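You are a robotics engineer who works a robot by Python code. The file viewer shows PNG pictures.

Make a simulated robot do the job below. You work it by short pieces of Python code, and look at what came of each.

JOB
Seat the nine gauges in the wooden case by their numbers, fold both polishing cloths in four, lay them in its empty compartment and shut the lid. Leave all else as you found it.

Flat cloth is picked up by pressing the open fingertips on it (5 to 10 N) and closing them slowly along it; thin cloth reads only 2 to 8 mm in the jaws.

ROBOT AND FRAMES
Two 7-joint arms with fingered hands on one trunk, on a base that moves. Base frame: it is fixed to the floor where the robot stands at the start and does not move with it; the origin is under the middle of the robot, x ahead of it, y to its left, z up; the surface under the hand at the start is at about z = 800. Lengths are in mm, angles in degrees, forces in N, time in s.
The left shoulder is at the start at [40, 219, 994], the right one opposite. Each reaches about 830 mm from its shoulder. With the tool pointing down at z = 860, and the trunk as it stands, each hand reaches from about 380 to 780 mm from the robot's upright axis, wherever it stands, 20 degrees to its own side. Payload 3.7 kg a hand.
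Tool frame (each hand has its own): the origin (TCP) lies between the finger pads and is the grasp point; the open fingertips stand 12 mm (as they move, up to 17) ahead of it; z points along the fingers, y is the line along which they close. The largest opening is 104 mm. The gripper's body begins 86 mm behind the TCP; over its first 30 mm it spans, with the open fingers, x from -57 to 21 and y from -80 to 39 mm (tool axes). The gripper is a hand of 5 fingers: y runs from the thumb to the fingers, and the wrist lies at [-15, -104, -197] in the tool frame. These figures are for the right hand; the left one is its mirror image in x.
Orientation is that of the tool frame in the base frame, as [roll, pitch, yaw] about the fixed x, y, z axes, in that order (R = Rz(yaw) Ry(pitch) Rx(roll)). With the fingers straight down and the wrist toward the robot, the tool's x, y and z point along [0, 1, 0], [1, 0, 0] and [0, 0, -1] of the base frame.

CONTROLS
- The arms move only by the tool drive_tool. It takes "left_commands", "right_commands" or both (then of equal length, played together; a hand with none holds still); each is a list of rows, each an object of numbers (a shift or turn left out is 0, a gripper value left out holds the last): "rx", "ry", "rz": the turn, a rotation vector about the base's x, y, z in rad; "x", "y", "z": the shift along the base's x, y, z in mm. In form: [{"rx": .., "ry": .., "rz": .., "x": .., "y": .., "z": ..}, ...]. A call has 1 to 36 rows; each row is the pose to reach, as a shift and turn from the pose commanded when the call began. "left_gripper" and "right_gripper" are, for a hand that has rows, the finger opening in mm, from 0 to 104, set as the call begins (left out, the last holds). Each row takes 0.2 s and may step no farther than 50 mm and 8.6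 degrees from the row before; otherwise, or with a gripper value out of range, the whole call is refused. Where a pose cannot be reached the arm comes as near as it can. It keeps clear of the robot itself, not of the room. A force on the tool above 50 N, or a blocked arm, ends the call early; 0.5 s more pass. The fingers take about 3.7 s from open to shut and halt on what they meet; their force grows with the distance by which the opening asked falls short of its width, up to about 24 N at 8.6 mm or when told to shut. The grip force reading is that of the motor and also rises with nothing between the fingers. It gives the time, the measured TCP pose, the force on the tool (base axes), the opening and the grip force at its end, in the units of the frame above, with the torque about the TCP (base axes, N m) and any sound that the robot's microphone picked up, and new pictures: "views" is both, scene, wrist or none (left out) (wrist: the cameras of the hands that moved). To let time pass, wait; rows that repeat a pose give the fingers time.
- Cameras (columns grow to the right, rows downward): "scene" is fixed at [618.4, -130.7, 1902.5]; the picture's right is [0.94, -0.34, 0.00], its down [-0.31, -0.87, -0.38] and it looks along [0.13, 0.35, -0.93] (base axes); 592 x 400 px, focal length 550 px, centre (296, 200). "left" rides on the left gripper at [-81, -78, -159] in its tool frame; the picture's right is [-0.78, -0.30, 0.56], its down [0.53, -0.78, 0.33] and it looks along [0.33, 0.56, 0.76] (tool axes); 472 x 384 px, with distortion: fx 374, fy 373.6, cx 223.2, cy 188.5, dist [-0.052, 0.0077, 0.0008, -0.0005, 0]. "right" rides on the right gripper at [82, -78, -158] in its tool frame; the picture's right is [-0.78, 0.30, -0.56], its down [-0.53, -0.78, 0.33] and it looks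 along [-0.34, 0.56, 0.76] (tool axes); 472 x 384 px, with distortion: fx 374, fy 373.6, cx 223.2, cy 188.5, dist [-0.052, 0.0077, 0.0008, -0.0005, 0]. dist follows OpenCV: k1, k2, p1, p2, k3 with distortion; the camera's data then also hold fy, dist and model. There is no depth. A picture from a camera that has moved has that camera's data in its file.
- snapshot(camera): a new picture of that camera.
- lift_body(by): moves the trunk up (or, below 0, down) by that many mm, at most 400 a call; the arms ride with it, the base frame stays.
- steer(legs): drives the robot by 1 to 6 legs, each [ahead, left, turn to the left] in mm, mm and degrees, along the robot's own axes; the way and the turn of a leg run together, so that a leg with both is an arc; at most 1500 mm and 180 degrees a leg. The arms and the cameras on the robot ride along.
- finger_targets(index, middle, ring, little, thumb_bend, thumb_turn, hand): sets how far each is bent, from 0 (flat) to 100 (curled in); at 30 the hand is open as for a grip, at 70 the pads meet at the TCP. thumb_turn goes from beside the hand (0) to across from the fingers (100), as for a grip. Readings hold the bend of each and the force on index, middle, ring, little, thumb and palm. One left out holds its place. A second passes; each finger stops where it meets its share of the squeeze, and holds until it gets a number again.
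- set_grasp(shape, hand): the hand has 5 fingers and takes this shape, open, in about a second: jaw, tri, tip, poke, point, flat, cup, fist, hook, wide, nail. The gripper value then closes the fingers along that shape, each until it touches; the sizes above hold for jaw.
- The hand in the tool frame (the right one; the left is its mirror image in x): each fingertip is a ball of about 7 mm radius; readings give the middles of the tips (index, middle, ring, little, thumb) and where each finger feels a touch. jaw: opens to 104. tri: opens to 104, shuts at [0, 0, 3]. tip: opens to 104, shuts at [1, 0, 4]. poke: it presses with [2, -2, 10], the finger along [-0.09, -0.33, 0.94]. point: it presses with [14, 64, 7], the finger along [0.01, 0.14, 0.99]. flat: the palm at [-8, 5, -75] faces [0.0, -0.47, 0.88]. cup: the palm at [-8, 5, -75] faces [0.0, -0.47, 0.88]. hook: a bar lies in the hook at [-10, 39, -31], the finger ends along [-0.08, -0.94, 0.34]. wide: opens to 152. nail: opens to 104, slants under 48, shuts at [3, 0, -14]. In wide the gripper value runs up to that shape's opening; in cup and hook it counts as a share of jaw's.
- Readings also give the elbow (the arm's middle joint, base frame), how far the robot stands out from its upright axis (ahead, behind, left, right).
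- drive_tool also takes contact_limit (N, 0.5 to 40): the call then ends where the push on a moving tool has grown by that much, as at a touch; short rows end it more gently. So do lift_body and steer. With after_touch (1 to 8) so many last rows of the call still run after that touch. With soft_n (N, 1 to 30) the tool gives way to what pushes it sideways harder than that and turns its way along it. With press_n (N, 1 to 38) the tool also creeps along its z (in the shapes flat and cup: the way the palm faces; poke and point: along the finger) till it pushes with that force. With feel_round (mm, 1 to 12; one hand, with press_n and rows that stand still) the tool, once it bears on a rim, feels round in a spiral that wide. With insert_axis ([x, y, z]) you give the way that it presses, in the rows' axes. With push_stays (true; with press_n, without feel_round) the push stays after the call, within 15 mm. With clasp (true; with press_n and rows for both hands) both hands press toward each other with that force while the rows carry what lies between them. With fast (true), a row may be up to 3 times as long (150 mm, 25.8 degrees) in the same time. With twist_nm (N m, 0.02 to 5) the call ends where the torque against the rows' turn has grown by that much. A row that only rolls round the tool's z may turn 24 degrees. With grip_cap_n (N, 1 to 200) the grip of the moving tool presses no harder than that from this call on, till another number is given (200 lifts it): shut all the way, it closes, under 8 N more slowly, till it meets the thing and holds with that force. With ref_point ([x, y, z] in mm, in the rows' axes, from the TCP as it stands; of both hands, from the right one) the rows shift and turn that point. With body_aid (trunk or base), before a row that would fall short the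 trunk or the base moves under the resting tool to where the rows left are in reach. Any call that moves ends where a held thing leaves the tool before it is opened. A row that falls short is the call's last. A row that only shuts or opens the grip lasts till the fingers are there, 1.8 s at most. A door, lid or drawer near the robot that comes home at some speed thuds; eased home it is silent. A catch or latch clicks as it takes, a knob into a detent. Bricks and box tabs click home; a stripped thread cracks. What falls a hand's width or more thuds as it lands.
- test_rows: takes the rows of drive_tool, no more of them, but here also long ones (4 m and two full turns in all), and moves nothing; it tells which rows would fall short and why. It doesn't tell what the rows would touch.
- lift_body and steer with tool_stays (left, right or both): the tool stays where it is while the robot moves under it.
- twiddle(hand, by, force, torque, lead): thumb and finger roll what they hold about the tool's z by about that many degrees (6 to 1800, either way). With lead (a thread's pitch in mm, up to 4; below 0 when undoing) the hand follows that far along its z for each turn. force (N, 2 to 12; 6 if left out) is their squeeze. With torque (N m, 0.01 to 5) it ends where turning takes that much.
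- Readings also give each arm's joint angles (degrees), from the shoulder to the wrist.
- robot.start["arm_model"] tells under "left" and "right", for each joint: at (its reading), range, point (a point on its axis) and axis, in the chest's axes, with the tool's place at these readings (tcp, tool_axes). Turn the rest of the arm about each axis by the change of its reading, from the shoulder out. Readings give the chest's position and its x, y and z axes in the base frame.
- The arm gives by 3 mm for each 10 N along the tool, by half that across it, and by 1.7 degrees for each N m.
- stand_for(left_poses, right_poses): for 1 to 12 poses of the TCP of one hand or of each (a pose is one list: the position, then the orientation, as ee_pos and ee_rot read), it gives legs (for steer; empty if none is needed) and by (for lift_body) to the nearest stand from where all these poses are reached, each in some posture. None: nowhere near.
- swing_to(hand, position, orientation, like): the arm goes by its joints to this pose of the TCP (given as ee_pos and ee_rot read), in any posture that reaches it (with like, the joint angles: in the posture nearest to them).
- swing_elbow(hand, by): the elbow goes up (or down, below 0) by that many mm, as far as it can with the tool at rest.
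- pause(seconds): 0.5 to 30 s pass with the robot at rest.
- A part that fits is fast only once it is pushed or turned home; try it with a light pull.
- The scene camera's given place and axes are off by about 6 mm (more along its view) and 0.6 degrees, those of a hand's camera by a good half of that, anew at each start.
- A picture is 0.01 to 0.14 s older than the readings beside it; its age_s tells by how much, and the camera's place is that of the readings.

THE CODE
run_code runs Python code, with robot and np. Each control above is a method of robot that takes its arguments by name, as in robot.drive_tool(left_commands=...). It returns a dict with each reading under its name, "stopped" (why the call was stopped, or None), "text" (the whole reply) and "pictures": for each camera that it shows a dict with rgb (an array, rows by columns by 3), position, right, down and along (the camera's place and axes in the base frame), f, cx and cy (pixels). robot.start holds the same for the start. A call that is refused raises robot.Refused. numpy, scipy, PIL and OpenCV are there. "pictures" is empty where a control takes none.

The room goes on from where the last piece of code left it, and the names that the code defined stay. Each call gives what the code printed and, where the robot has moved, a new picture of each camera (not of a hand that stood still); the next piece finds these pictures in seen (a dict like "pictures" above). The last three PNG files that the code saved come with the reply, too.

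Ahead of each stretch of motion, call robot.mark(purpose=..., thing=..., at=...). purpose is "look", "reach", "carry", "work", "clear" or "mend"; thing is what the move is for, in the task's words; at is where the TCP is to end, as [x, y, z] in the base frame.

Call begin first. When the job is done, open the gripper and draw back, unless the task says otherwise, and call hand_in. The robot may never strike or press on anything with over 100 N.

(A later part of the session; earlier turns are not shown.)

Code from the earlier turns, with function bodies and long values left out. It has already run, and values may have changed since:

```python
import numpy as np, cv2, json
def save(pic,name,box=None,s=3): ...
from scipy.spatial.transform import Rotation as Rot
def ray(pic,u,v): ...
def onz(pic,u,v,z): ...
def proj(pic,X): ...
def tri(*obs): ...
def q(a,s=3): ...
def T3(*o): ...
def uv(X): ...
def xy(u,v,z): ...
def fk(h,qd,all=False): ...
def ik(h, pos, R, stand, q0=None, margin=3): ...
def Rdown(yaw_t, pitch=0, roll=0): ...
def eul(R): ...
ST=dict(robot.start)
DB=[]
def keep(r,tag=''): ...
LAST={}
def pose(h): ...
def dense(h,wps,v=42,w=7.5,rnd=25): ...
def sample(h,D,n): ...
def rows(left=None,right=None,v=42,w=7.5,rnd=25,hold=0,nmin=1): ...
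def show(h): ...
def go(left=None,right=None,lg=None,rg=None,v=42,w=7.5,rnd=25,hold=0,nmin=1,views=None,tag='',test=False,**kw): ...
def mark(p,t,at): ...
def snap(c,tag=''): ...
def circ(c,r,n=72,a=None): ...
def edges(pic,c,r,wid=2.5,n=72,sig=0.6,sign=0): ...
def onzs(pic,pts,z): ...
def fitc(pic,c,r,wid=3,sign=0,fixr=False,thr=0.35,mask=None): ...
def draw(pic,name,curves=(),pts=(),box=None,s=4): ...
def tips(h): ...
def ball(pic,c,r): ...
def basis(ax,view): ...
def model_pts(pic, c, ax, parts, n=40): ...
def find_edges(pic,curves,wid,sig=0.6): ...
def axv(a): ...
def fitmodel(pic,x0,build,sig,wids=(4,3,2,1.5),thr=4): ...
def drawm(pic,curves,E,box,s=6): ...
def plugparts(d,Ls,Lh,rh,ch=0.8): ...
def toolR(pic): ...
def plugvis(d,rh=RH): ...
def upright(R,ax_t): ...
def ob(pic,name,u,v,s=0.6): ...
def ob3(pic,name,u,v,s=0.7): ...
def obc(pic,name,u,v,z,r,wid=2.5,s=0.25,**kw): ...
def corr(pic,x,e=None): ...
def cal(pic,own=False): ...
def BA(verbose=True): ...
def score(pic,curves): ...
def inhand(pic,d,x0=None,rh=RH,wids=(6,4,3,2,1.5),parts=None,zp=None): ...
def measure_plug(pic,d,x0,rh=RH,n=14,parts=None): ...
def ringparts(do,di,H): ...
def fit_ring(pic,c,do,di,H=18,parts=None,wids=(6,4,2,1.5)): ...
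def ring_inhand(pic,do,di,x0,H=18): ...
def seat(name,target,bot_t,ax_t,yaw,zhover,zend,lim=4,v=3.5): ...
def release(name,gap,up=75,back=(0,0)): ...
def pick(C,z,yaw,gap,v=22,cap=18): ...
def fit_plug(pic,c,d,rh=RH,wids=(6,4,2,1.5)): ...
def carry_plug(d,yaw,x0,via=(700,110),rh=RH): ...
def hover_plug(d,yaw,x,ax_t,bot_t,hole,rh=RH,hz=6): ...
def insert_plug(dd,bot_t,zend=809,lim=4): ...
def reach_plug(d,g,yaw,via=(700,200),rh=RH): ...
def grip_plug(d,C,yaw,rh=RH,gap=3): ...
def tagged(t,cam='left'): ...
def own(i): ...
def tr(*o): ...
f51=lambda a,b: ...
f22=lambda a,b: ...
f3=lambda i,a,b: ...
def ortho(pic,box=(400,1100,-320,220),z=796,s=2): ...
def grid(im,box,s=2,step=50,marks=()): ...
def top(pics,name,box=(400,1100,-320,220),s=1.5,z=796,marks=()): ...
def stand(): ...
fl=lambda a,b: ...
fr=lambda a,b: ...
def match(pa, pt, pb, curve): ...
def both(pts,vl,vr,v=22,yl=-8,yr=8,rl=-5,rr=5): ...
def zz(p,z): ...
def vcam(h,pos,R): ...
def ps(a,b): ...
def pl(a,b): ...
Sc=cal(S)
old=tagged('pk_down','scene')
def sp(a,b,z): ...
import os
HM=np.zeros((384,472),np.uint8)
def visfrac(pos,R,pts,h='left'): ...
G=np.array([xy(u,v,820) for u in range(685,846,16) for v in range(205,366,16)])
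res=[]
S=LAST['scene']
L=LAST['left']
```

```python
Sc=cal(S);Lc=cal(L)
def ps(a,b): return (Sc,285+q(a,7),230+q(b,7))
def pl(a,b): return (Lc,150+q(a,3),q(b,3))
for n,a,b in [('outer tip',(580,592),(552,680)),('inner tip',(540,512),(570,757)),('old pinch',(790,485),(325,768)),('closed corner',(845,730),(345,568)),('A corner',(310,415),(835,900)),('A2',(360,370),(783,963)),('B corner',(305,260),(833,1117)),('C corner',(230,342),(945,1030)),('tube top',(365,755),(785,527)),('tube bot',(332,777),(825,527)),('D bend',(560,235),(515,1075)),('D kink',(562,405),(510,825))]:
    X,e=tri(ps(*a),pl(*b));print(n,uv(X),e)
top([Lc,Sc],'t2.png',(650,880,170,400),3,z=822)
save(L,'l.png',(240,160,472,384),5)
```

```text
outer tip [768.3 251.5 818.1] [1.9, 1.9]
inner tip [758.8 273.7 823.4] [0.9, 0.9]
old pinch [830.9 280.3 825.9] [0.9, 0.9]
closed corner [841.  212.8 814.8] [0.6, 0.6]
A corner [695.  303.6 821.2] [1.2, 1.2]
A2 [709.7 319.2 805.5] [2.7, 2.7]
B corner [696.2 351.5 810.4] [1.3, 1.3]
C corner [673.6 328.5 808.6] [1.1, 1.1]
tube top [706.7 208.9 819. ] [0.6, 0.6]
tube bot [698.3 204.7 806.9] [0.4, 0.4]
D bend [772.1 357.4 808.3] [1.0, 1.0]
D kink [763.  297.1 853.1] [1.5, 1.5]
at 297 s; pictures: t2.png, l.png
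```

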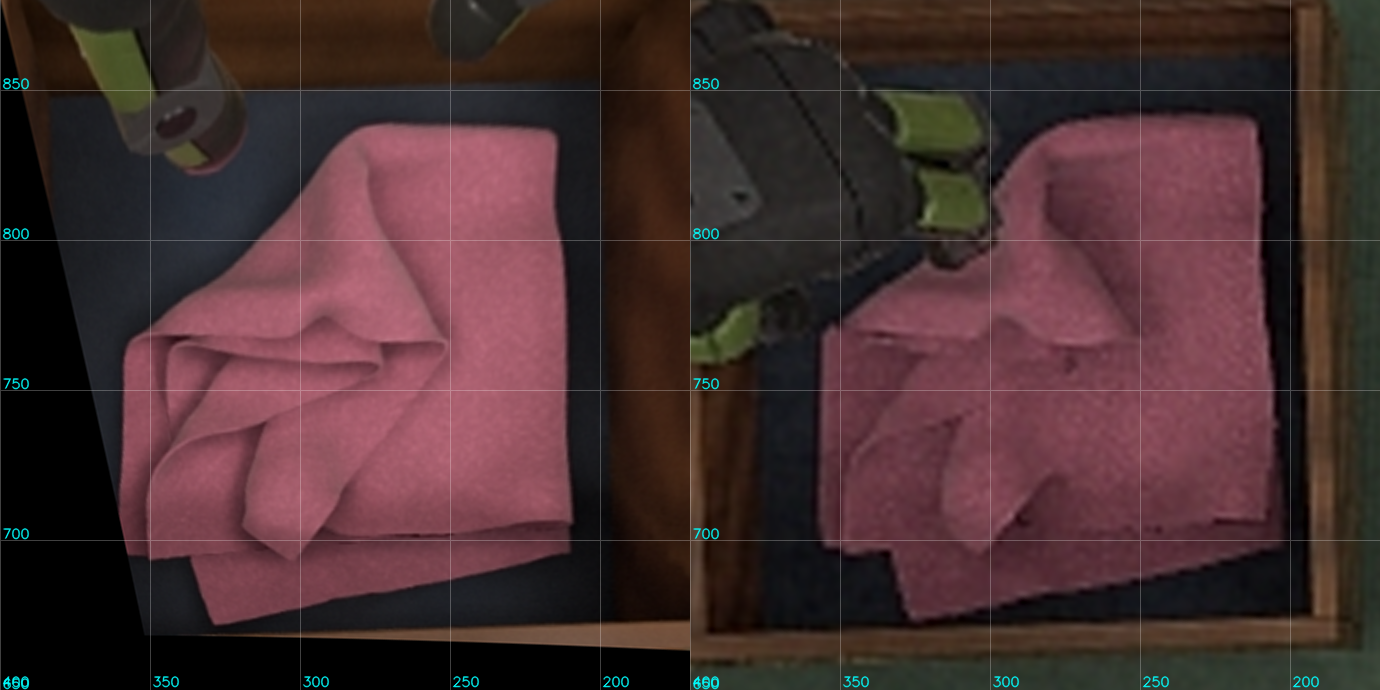

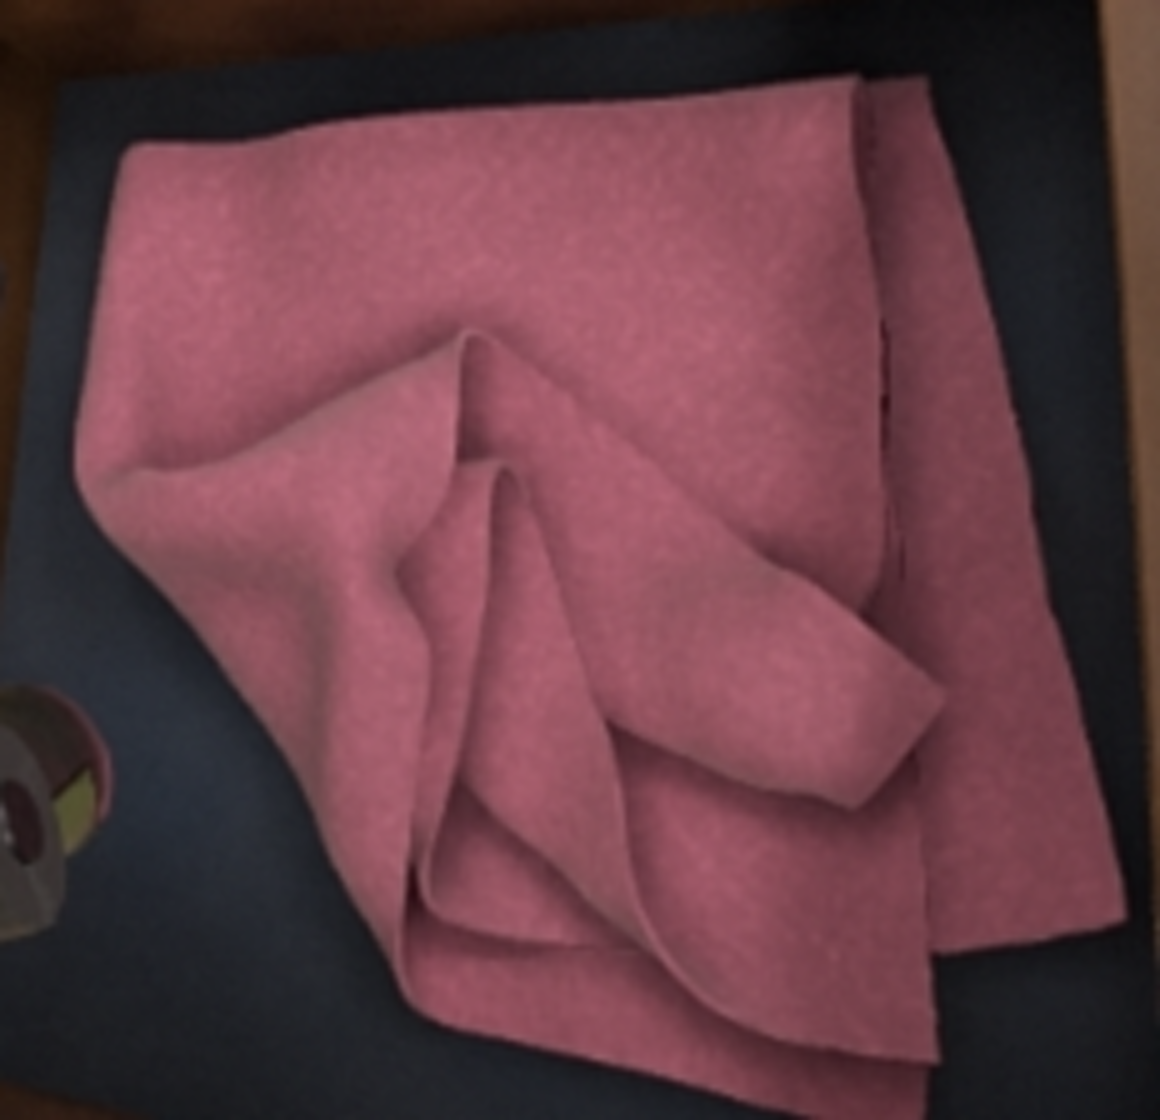

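```python
q0=ST['left_joint angles']
for P,R,n in [((775,300,930),Rdown(0),'0'),((786,291,900),Rdown(70),'70'),((786,291,828),Rdown(70),'70'),((786,291,828),Rdown(55),'55'),((786,291,828),Rdown(70,0,-10),'70r'),((812,340,835),Rdown(15,18),'end')]:
    x,e1,e2=ik('left',xy(*P),R,stand(),q0);print(n,P,x.round(0),round(e1,1),round(e2,1));q0=x
go(left=[(xy(775,298,935),Rdown(20)),(xy(784,291,885),Rdown(66)),(xy(786,291,828),Rdown(66)),(xy(812,340,835),Rdown(15,18))],test=True)
# floor level
for n,a,b in [('floor back left?',(850,145),(240,1118)),('floor front right',(250,815),(922,468))]:
    X,e=tri(ps(*a),pl(*b));print(n,uv(X),e)
print(uv(onz(Lc,*pl(303,527)[1:],808)),uv(onz(Lc,*pl(922,468)[1:],808)),uv(onz(Lc,*pl(240,1118)[1:],808)))
print('rim',[uv(onz(Lc,*pl(*p)[1:],875)) for p in [(190,447),(915,335),(178,432),(955,297)]])
```

```text
0 (775, 300, 930) [119.  72. -99. 112.  76. -82.  52.] 0.0 0.0
70 (786, 291, 900) [ 117.   49. -109.   98.   78. -112.  123.] 0.0 0.0
70 (786, 291, 828) [ 110.   50. -112.  101.   74. -106.  129.] 0.0 0.0
55 (786, 291, 828) [ 112.   54. -113.  107.   68.  -99.  117.] 0.0 0.0
70r (786, 291, 828) [ 111.   54. -112.  109.   67. -102.  137.] 0.0 0.0
end (812, 340, 835) [ 114.   77. -119.  122.   37.  -71.   85.] 0.0 0.0
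every row is in reach
left fingertips at the last pose, as now bent (base frame): [[902.0, 54.0, 838.0], [903.0, 72.0, 838.0], [856.0, 91.0, 885.0], [854.0, 102.0, 891.0], [855.0, 66.0, 824.0]]
floor back left? [863.4 387.7 794.7] [0.3, 0.3]
floor front right [674.5 193.8 816.5] [0.4, 0.4]
[863.8 193.7 808. ] [674.5 190.1 808. ] [855.1 385.5 808. ]
rim [array([865.2, 192.7, 875. ]), array([671.3, 188.4, 875. ]), array([871.1, 186.8, 875. ]), array([663.5, 180.5, 875. ])]
at 297 s; pictures: scene
```

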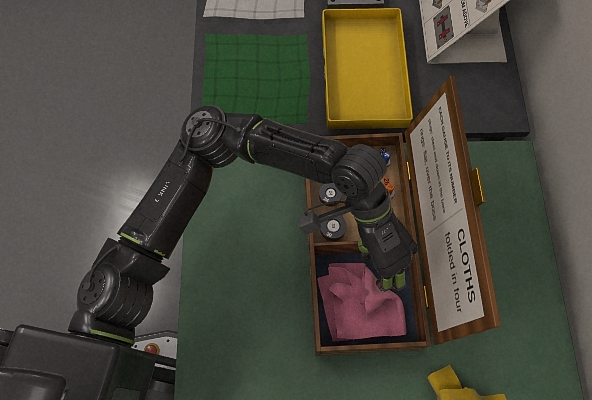

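```python
r=go(left=[(xy(776,298,935),Rdown(10)),(xy(785,291,880),Rdown(66)),(xy(785,291,856),Rdown(66),14)],lg=50,w=8.2,views='both',tag='pk_pre')
S=LAST['scene'];L=LAST['left'];Lc=cal(L)
tp=np.array(tips('left'));print([uv(t) for t in tp])
pts=[proj(Lc,t+np.array([0,0,-29]))[0] for t in tp[[0,1,4]]]
draw(Lc,'l.png',pts=pts,s=2.5)
```

```text
t 300.8 rows 18 stopped: None {}
left uv [785.2 290.9 854.9] rot [-179.9    0.   137.4] F [-0.1  0.3 -0.3] gap 49.5 gF 0.1 ff [0.1, 0.0, 0.0, 0.1, 0.0, 0.1] q [ 116.   50. -114.  103.   75. -105.  125.]
[array([806.2, 316.8, 851.3]), array([790.4, 324.3, 851. ]), array([759.2, 295. , 909.5]), array([749.1, 298.8, 916.9]), array([772.1, 260.7, 851.6])]
at 301 s; pictures: scene, left, l.png
```

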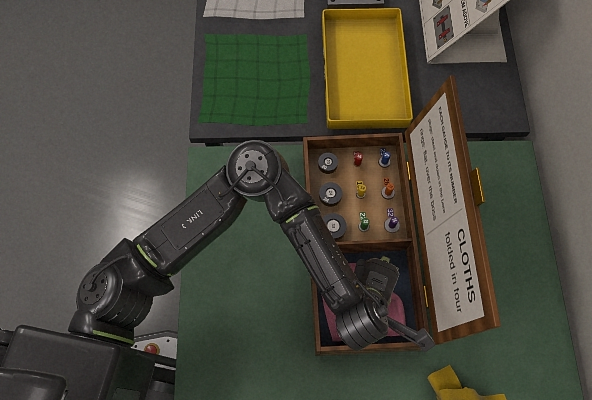

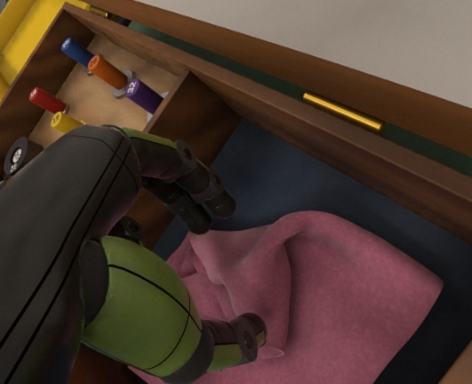

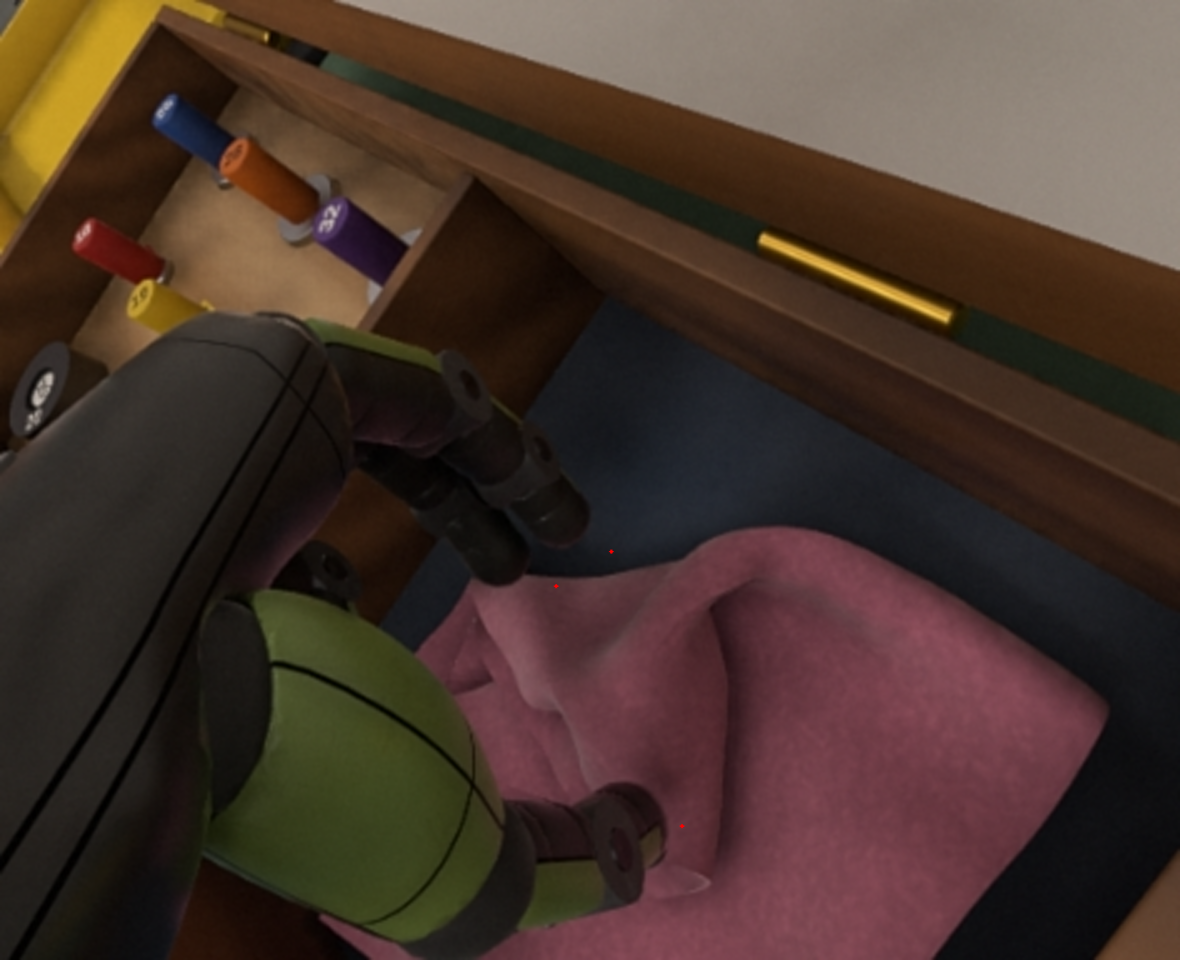

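```python
r=go(left=[(xy(785,290,826),Rdown(66))],v=10,contact_limit=1.5,views='wrist',tag='pk_at')
save(LAST['left'],'l0.png',None,2)
p,R=pose('left')
r=go(left=[(p,R)],lg=0,hold=3,grip_cap_n=15,views='wrist',tag='pk_closed')
save(LAST['left'],'l.png',None,2.5)
print([uv(t) for t in tips('left')])
```

```text
t 302.3 rows 4 stopped: None {}
left uv [784.3 289.8 826.6] rot [-179.9   -0.1  137.3] F [-0.3  0.5 -0.2] gap 49.8 gF 0.0 ff [0.1, 0.0, 0.0, 0.0, 0.0, 0.0] q [ 113.   51. -115.  104.   73. -103.  127.]
t 305.6 rows 4 stopped: None {}
left uv [784.6 289.7 827.1] rot [-179.9    0.   137.3] F [0.1 0.2 0.9] gap 0.0 gF 14.6 ff [0.0, 0.0, 0.1, 0.0, 0.1, 0.0] q [ 113.   51. -115.  104.   73. -103.  127.]
[array([797. , 289. , 822.5]), array([777.1, 297.4, 821. ]), array([759.5, 293.1, 891.1]), array([750.1, 299.7, 896.9]), array([779.6, 278.8, 822.3])]
at 306 s; pictures: scene, left, l0.png, l.png
```

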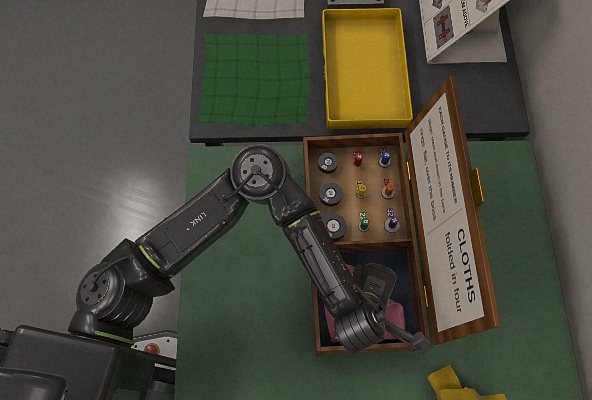

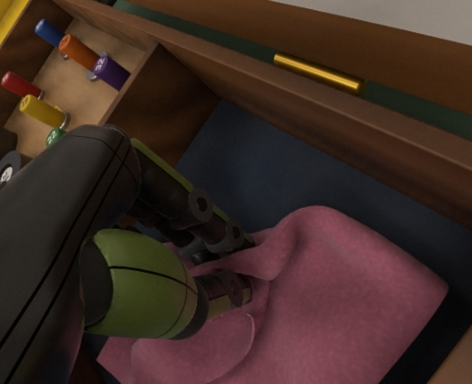

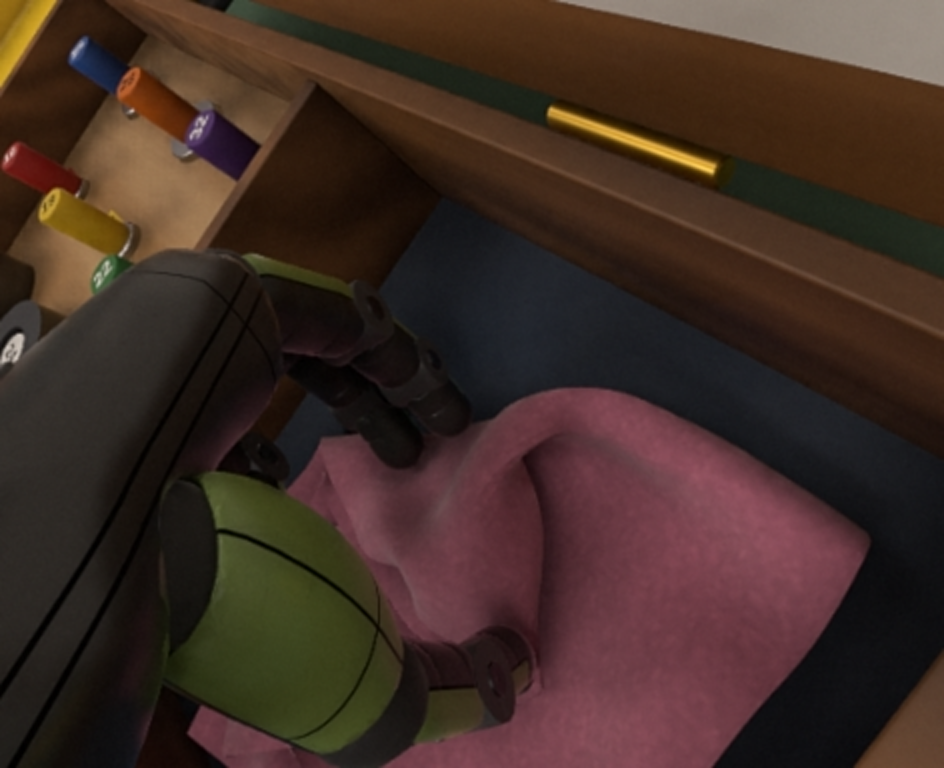

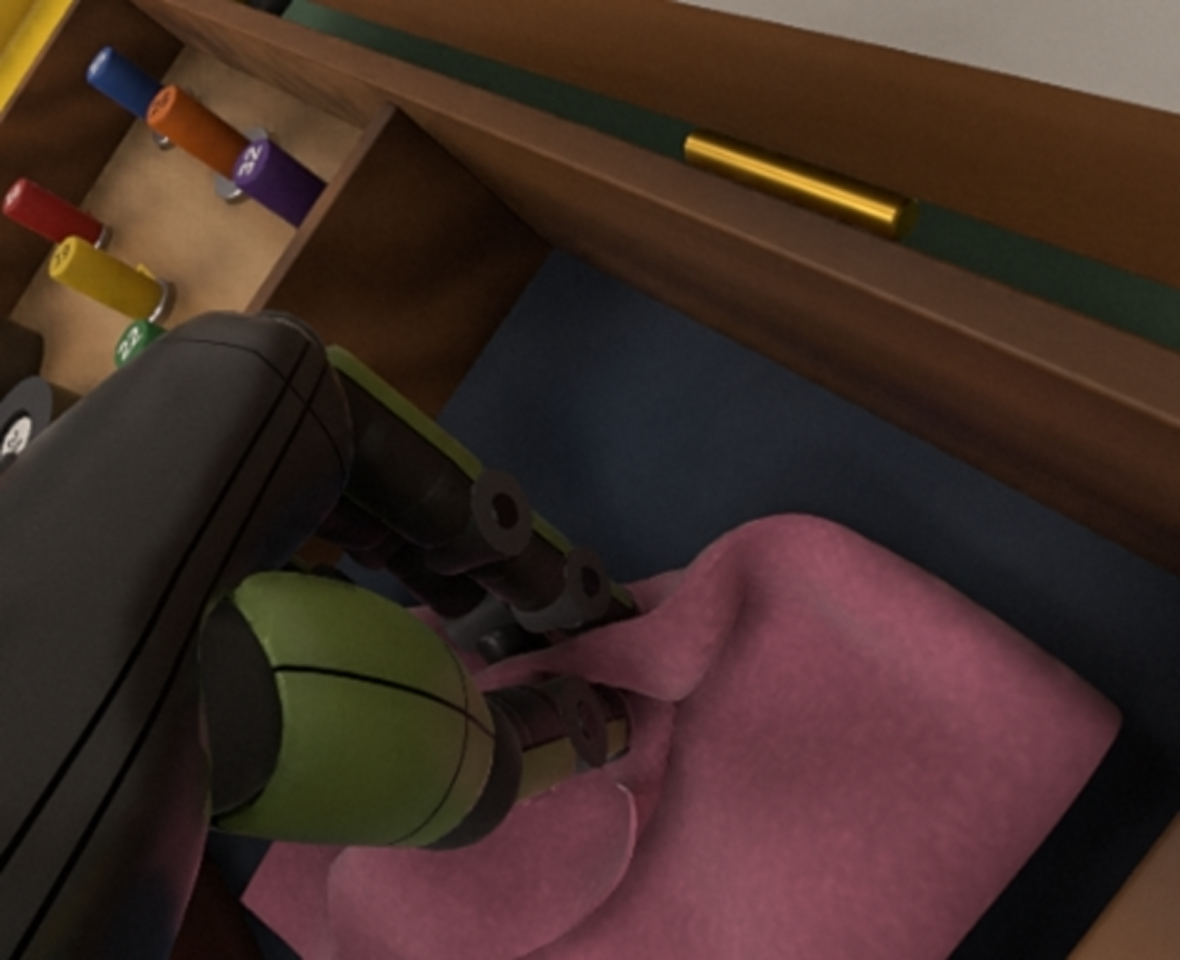

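```python
wp=[(xy(787,297,846),Rdown(58,4)),(xy(800,324,850),Rdown(32,14)),(xy(817,343,838),Rdown(8,22))]
go(left=wp,test=True,v=12,w=6)
r=go(left=wp,v=12,w=6,rnd=12,contact_limit=3,views='both',tag='pk_pulled')
save(LAST['left'],'l.png',None,2.5);save(LAST['scene'],'s.png',(285,230,435,360),7)
```

```text
every row is in reach
left fingertips at the last pose, as now bent (base frame): [[888.0, 54.0, 835.0], [892.0, 75.0, 834.0], [859.0, 96.0, 894.0], [859.0, 107.0, 900.0], [875.0, 68.0, 828.0]]
t 309.2 rows 12 stopped: None {}
left uv [817.  343.3 836.9] rot [157.7   0.1  79.6] F [ 0.2 -0.2  0.5] gap 0.0 gF 14.9 ff [0.1, 0.0, 0.0, 0.0, 0.1, 0.0] q [ 118.   82. -124.  123.   32.  -62.   81.]
at 309 s; pictures: scene, left, l.png, s.png
```

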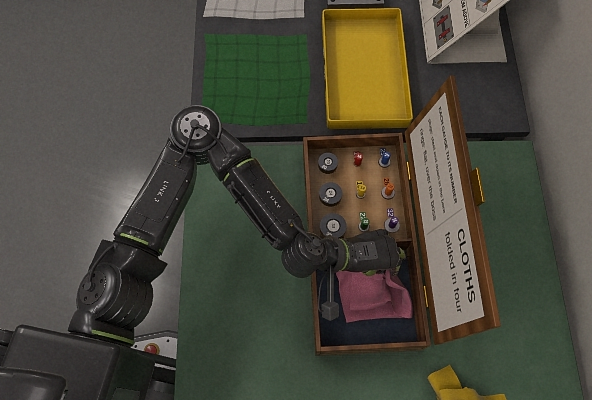

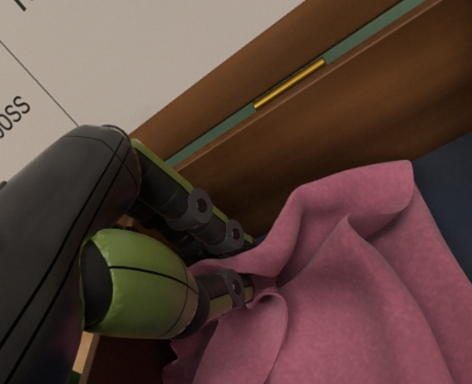

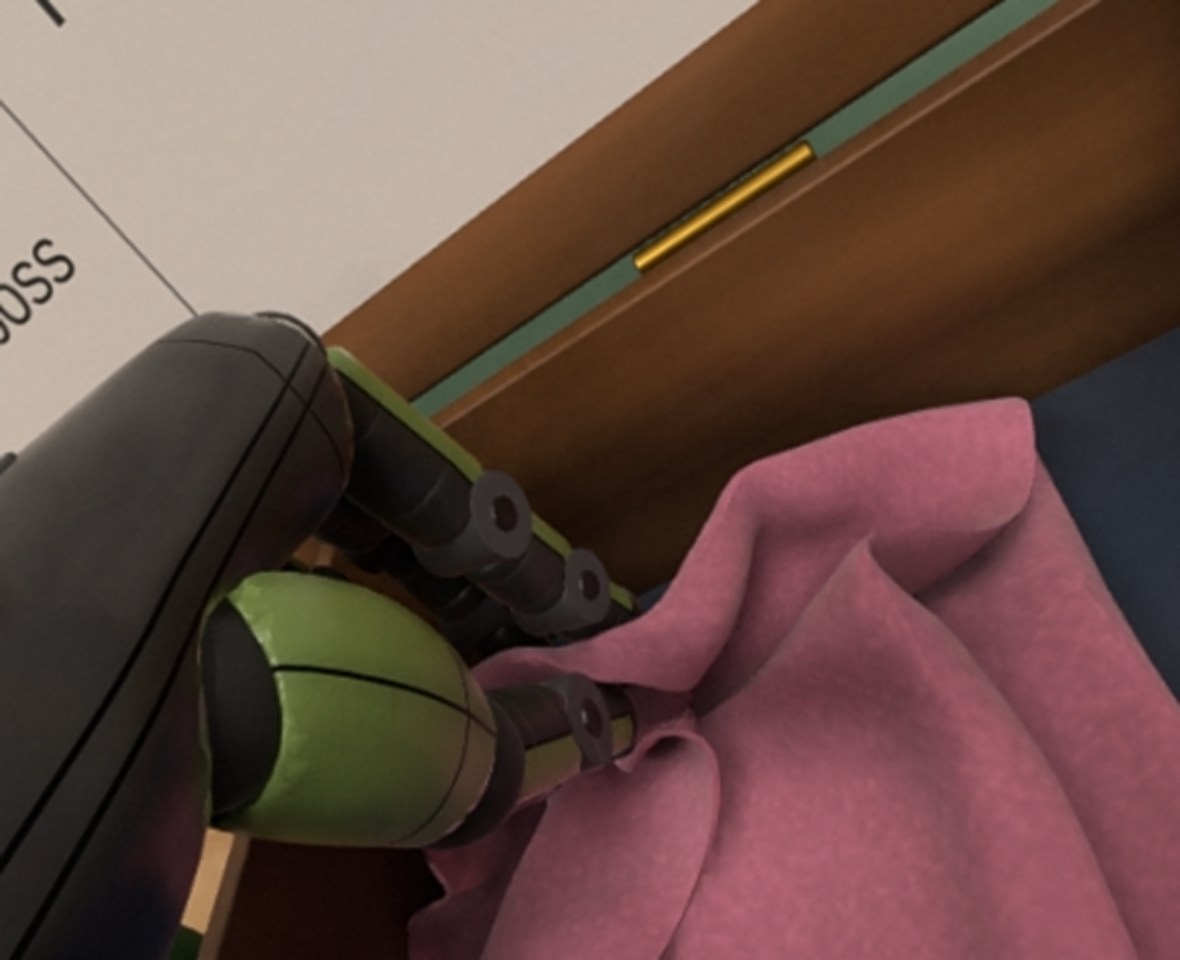

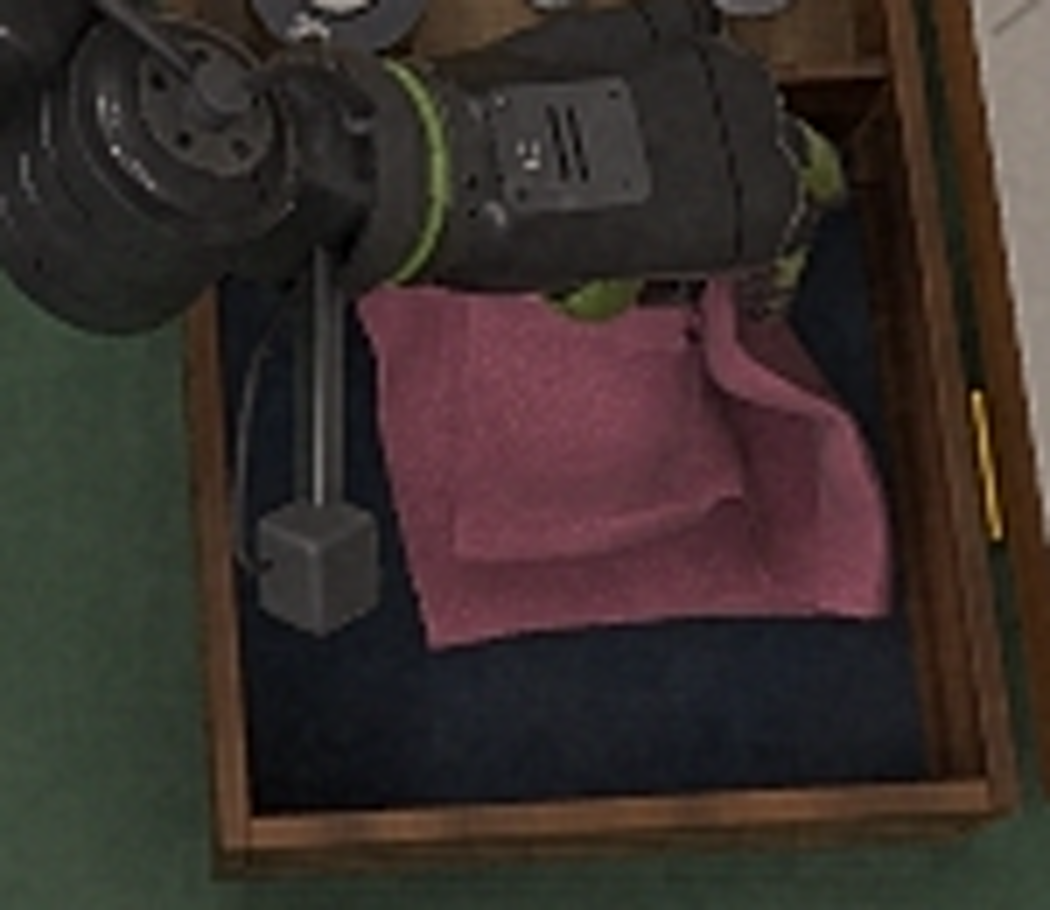

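```python
r=go(left=[(xy(814,341,838),Rdown(8,22))],lg=24,hold=2)
r=go(left=[(xy(806,340,880),Rdown(6,18),16),(xy(745,345,965),Rdown(-35,0),36)],views='both',tag='pk_look2')
S=LAST['scene'];L=LAST['left'];Sc=cal(S);Lc=cal(L)
top([Lc,Sc],'t2.png',(650,880,170,400),3,z=818)
save(L,'l.png',(200,100,472,384),4)
```

```text
t 311.2 rows 3 stopped: None {}
left uv [814.7 340.9 838.8] rot [158.2   0.1  79.7] F [0.7 0.3 0.2] gap 25.1 gF 0.0 ff [0.0, 0.1, 0.0, 0.1, 0.0, 0.0] q [ 119.   81. -123.  123.   33.  -63.   80.]
t 313.8 rows 10 stopped: None {}
left uv [744.8 345.3 965.4] rot [179.9   0.2  36.6] F [0.2 0.7 0.1] gap 24.8 gF 0.1 ff [0.1, 0.0, 0.0, 0.0, 0.1, 0.0] q [ 133.   82. -105.  103.  102.  -78.    1.]
at 314 s; pictures: scene, left, t2.png, l.png
```

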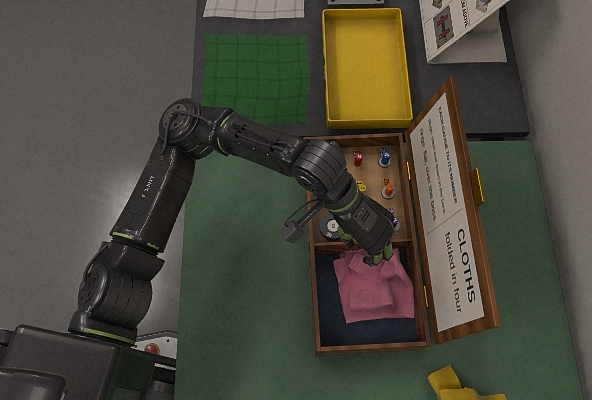

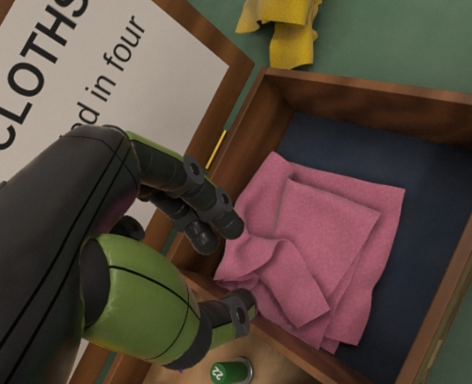

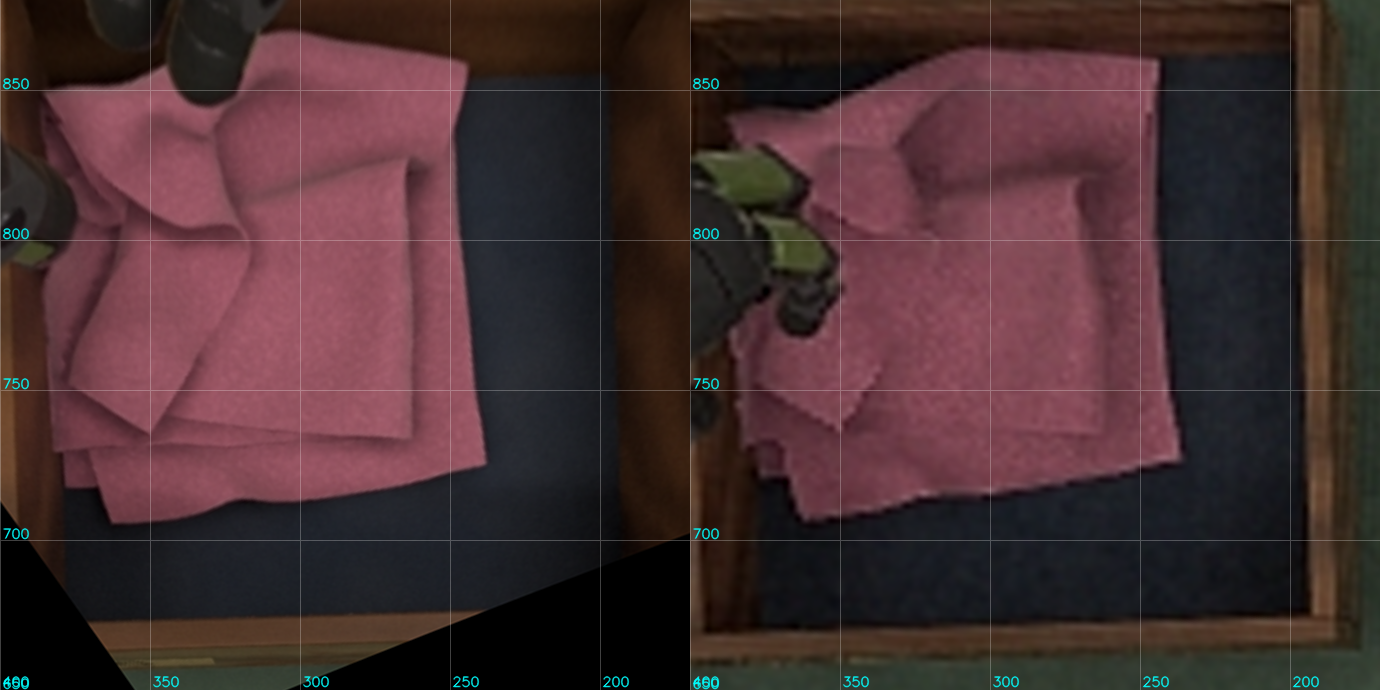

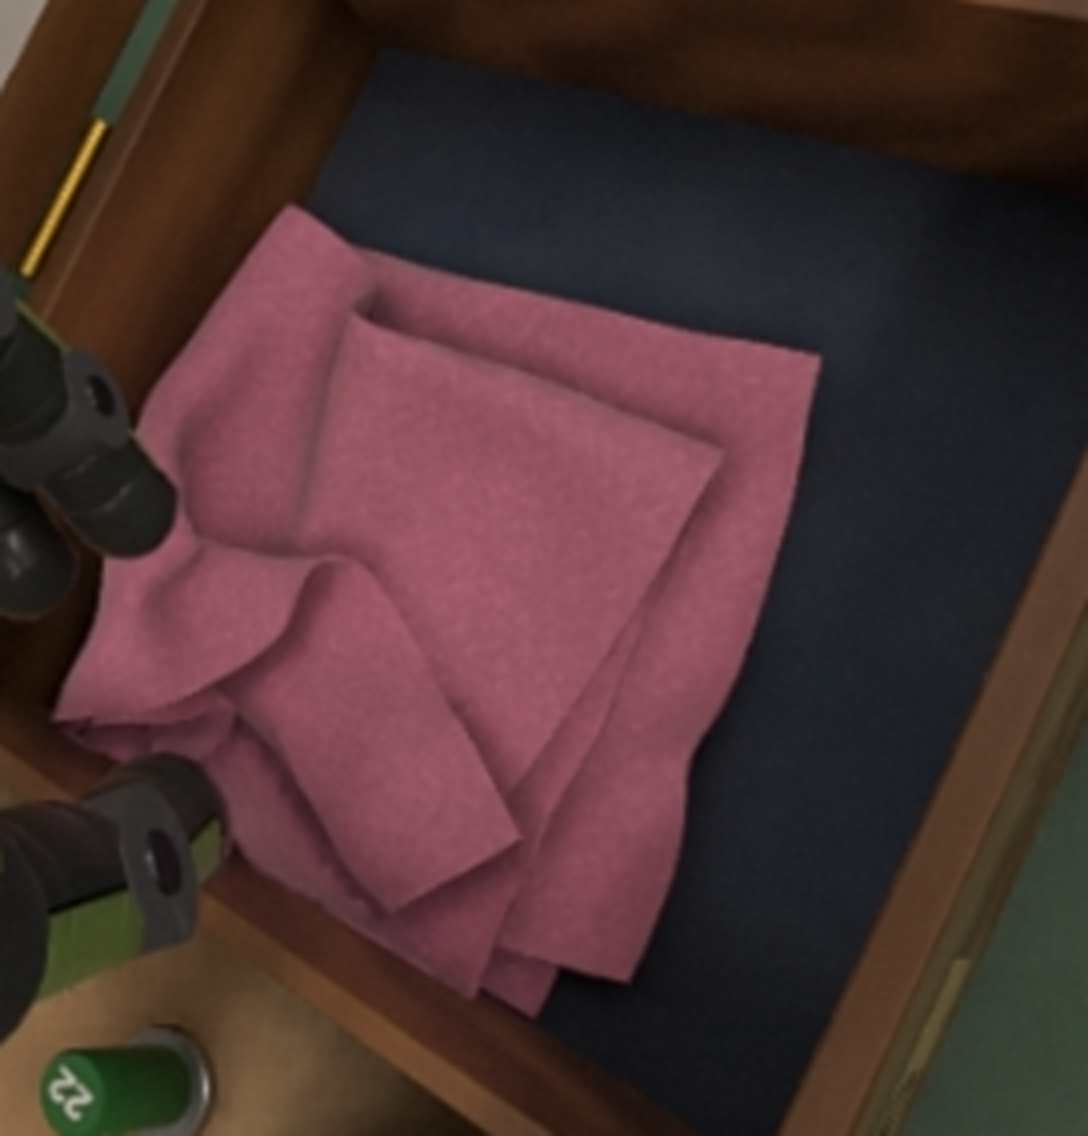

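```python
def pair(u,v,z,head,sp=112,toe=22,roll=8,pl=0,pr=0,dz=0):
    c,s=np.cos(np.radians(head)),np.sin(np.radians(head))
    return (xy(u-s*sp/2,v+c*sp/2,z+dz),Rdown(head-toe,pl,-roll)),(xy(u+s*sp/2,v-c*sp/2,z),Rdown(head+toe,pr,roll))
def tpair(seq,**k):
    Ls=[s[0] for s in seq];Rs=[s[1] for s in seq]
    c={}
    for h,W in (('left',Ls),('right',Rs)):
        p0,R0=pose(h);rr=[]
        for p,R in W:
            d=p-p0;rv=Rot.from_matrix(R@R0.T).as_rotvec()
            rr.append(dict(x=d[0],y=d[1],z=d[2],rx=rv[0],ry=rv[1],rz=rv[2]))
        c[h+'_commands']=[{k:float(v) for k,v in r.items()} for r in rr]
    t=robot.test_rows(**c)['text'];print('\n'.join(l for l in t.split('\n') if 'fingertips at' not in l))
for toe,roll in [(22,8),(30,8),(30,15),(20,15)]:
    print('--',toe,roll)
    tpair([pair(700,100,1000,0,260,10,8),pair(610,296,1000,2,112,toe,roll),pair(668,296,910,2,112,toe,roll),pair(812,296,852,2,112,toe,roll,8,8)])
```

```text
-- 22 8
every row is in reach
-- 30 8
every row is in reach
-- 30 15
every row is in reach
-- 20 15
every row is in reach
at 314 s; pictures: scene
```

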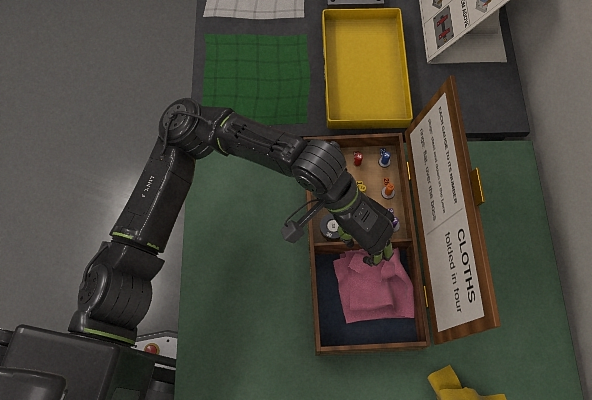

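```python
for sp,toe,roll in [(112,0,0),(112,10,0),(112,15,5),(90,22,8),(70,22,8),(40,22,8)]:
    print('--',sp,toe,roll)
    tpair([pair(700,100,1000,0,260,10,8),pair(700,100,1000,2,sp,toe,roll)])
for head in (-90,-70,-55,-30,0):
    print('== head',head)
    tpair([pair(720,-60,1000,0,260,10,8),pair(720,-60,950,head/2,200,22,8),pair(720,-60,900,head,112,22,8),pair(720,-60,812,head,112,22,8),pair(720,-60,1000,head,112,22,8),pair(640,120,1030,head/2,112,22,8),pair(600,296,1030,2,112,22,8)])
```

```text
-- 112 0 0
every row is in reach
-- 112 10 0
every row is in reach
-- 112 15 5
every row is in reach
-- 90 22 8
every row is in reach
-- 70 22 8
every row is in reach
-- 40 22 8
every row is in reach
== head -90
left hand would fall short: row 5 (row 5: the arm is stretched; short by 10.0 mm and 0.0 degrees; another posture of the arm reaches the last pose; with body_aid the robot looks for a place from which the rows are in reach)
== head -70
every row is in reach
== head -55
every row is in reach
== head -30
every row is in reach
== head 0
every row is in reach
at 314 s; pictures: scene
```

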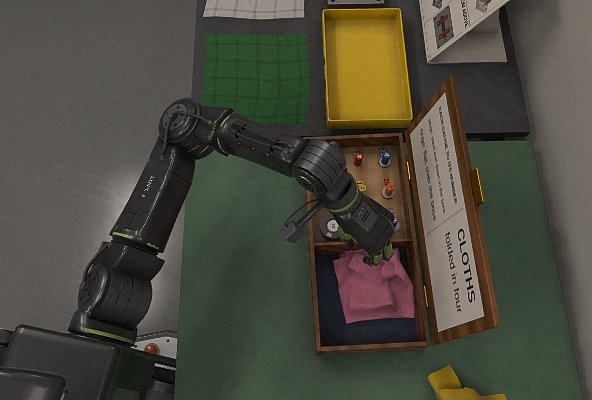

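```python
Ln=cal(tagged('now0','left')) if 'rgb' in tagged('now0','left') else None
Rn=tagged('now0','right')
pR,RR=Rn['ee'][0],toolR(Rn)
def onx(pic,a,b,x,p0,R0):
    o,d=ray(pic,a,b);o=R0.T@(o-p0);d=R0.T@d;return (o+d*(x-o[0])/d[0]).round(0)
for n,a,b,x in [('index PIP',298,186,16),('index DIP',356,206,15),('index tip',393,205,6),('ring PIP?',296,122,-20),('ring DIP?',340,70,-20),('thumb IP',445,86,9),('thumb tip',450,130,0),('knuckle',205,100,20)]:
    print(n,onx(Ln,q(a,2),q(b,2),x,pR,RR))
save(Ln,'l.png',(70,0,260,130),6)
print([(p['id'],p['cam'],p['tag']) for p in DB[-110:]])
```

```text
index PIP [ 16.  39. -25.]
index DIP [15. 30. -1.]
index tip [ 6. 21. 15.]
ring PIP? [-20.  28. -29.]
ring DIP? [-20.   1. -31.]
thumb IP [  9. -27.  -9.]
thumb tip [  0. -17.  11.]
knuckle [ 20.  35. -73.]
[(40, 'left', 'over h25'), (41, 'left', 'near h25'), (42, 'left', 'in'), (43, 'left', 'after plug gauge 25'), (44, 'left', 'over p32'), (45, 'left', 'pre32'), (46, 'left', 'grip32'), (47, 'left', 'over h32'), (48, 'left', 'near h32'), (49, 'left', 'in'), (50, 'left', 'after plug gauge 32'), (51, 'left', 'over p16'), (52, 'left', 'pre16'), (53, 'left', 'grip16'), (54, 'left', 'over h16'), (55, 'left', 'near h16'), (56, 'left', 'in'), (57, 'left', 'in16'), (58, 'left', 'in16'), (59, 'left', 'after plug gauge 16'), (60, 'left', 'over p19'), (61, 'left', 'pre19'), (62, 'left', 'grip19'), (63, 'left', 'over h19'), (64, 'left', 'near h19'), (65, 'left', 'in'), (66, 'left', 'after plug gauge 19'), (67, 'left', 'over p22'), (68, 'left', 'pre22'), (69, 'left', 'grip22'), (70, 'left', 'over h22'), (71, 'left', 'near h22'), (72, 'left', 'in'), (73, 'left', 'after plug gauge 22'), (74, 'scene', 'trunk'), (75, 'scene', 'steer2'), (76, 'left', 'over pinkA'), (77, 'left', 'down pinkA'), (78,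 'left', 'press pinkA'), (79, 'left', 'pinch pinkA'), (80, 'left', 'lift pinkA'), (81, 'right', 'toward pinkB'), (82, 'left', 'toward pinkB'), (83, 'scene', 'hang pink'), (84, 'left', 'hang pink'), (85, 'right', 'hang pink'), (86, 'right', 'side pink'), (87, 'left', 'side pink'), (88, 'left', 'side pink2'), (89, 'right', 'side pink2'), (90, 'right', 'side pink3'), (91, 'left', 'side pink3'), (92, 'right', 'at C2'), (93, 'left', 'at C2'), (94, 'right', 'pinch C2'), (95, 'scene', 'spread pink'), (96, 'right', 'spread pink'), (97, 'left', 'spread pink'), (98, 'left', 'regrip look'), (99, 'right', 'regrip look'), (100, 'left', 'regrip look2'), (101, 'right', 'regrip look2'), (102, 'left', 'at A2'), (103, 'right', 'at A2'), (104, 'left', 'pinched A2'), (105, 'scene', 'spread pink2'), (106, 'right', 'spread pink2'), (107, 'left', 'spread pink2'), (108, 'scene', 'laid pink'), (109, 'right', 'laid pink'), (110, 'left', 'laid pink'), (111, 'scene', 'fold1 pink'), (112, 'right', 'fold1 pink'), (113, 'left', 'fold1 pink'), (114, 'scene', 'half pink'), (115, 'right', 'half pink'), (116, 'left', 'half pink'), (117, 'left', 'over mid pink'), (118, 'right', 'over mid pink'), (119, 'left', 'pinch mid pink'), (120, 'right', 'pinch mid pink'), (121, 'left', 'lift mid pink'), (122, 'right', 'lift mid pink'), (123, 'scene', 'hang4 pink'), (124, 'left', 'hang4 pink'), (125, 'right', 'hang4 pink'), (126, 'scene', 'now0'), (127, 'left', 'now0'), (128, 'right', 'now0'), (129, 'scene', 'pk_front'), (130, 'left', 'pk_front'), (131, 'right', ''), (132, 'scene', 'pk_free'), (133, 'left', 'pk_free'), (134, 'scene', 'pk_sweep'), (135, 'left', 'pk_sweep'), (136, 'scene', 'pk_down'), (137, 'left', 'pk_down'), (138, 'scene', 'pk_rel'), (139, 'left', 'pk_rel'), (140, 'scene', 'pk_look'), (141, 'left', 'pk_look'),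 (142, 'scene', 'pk_pre'), (143, 'left', 'pk_pre'), (144, 'left', 'pk_at'), (145, 'left', 'pk_closed'), (146, 'scene', 'pk_pulled'), (147, 'left', 'pk_pulled'), (148, 'scene', 'pk_look2'), (149, 'left', 'pk_look2')]
at 314 s; pictures: l.png
```

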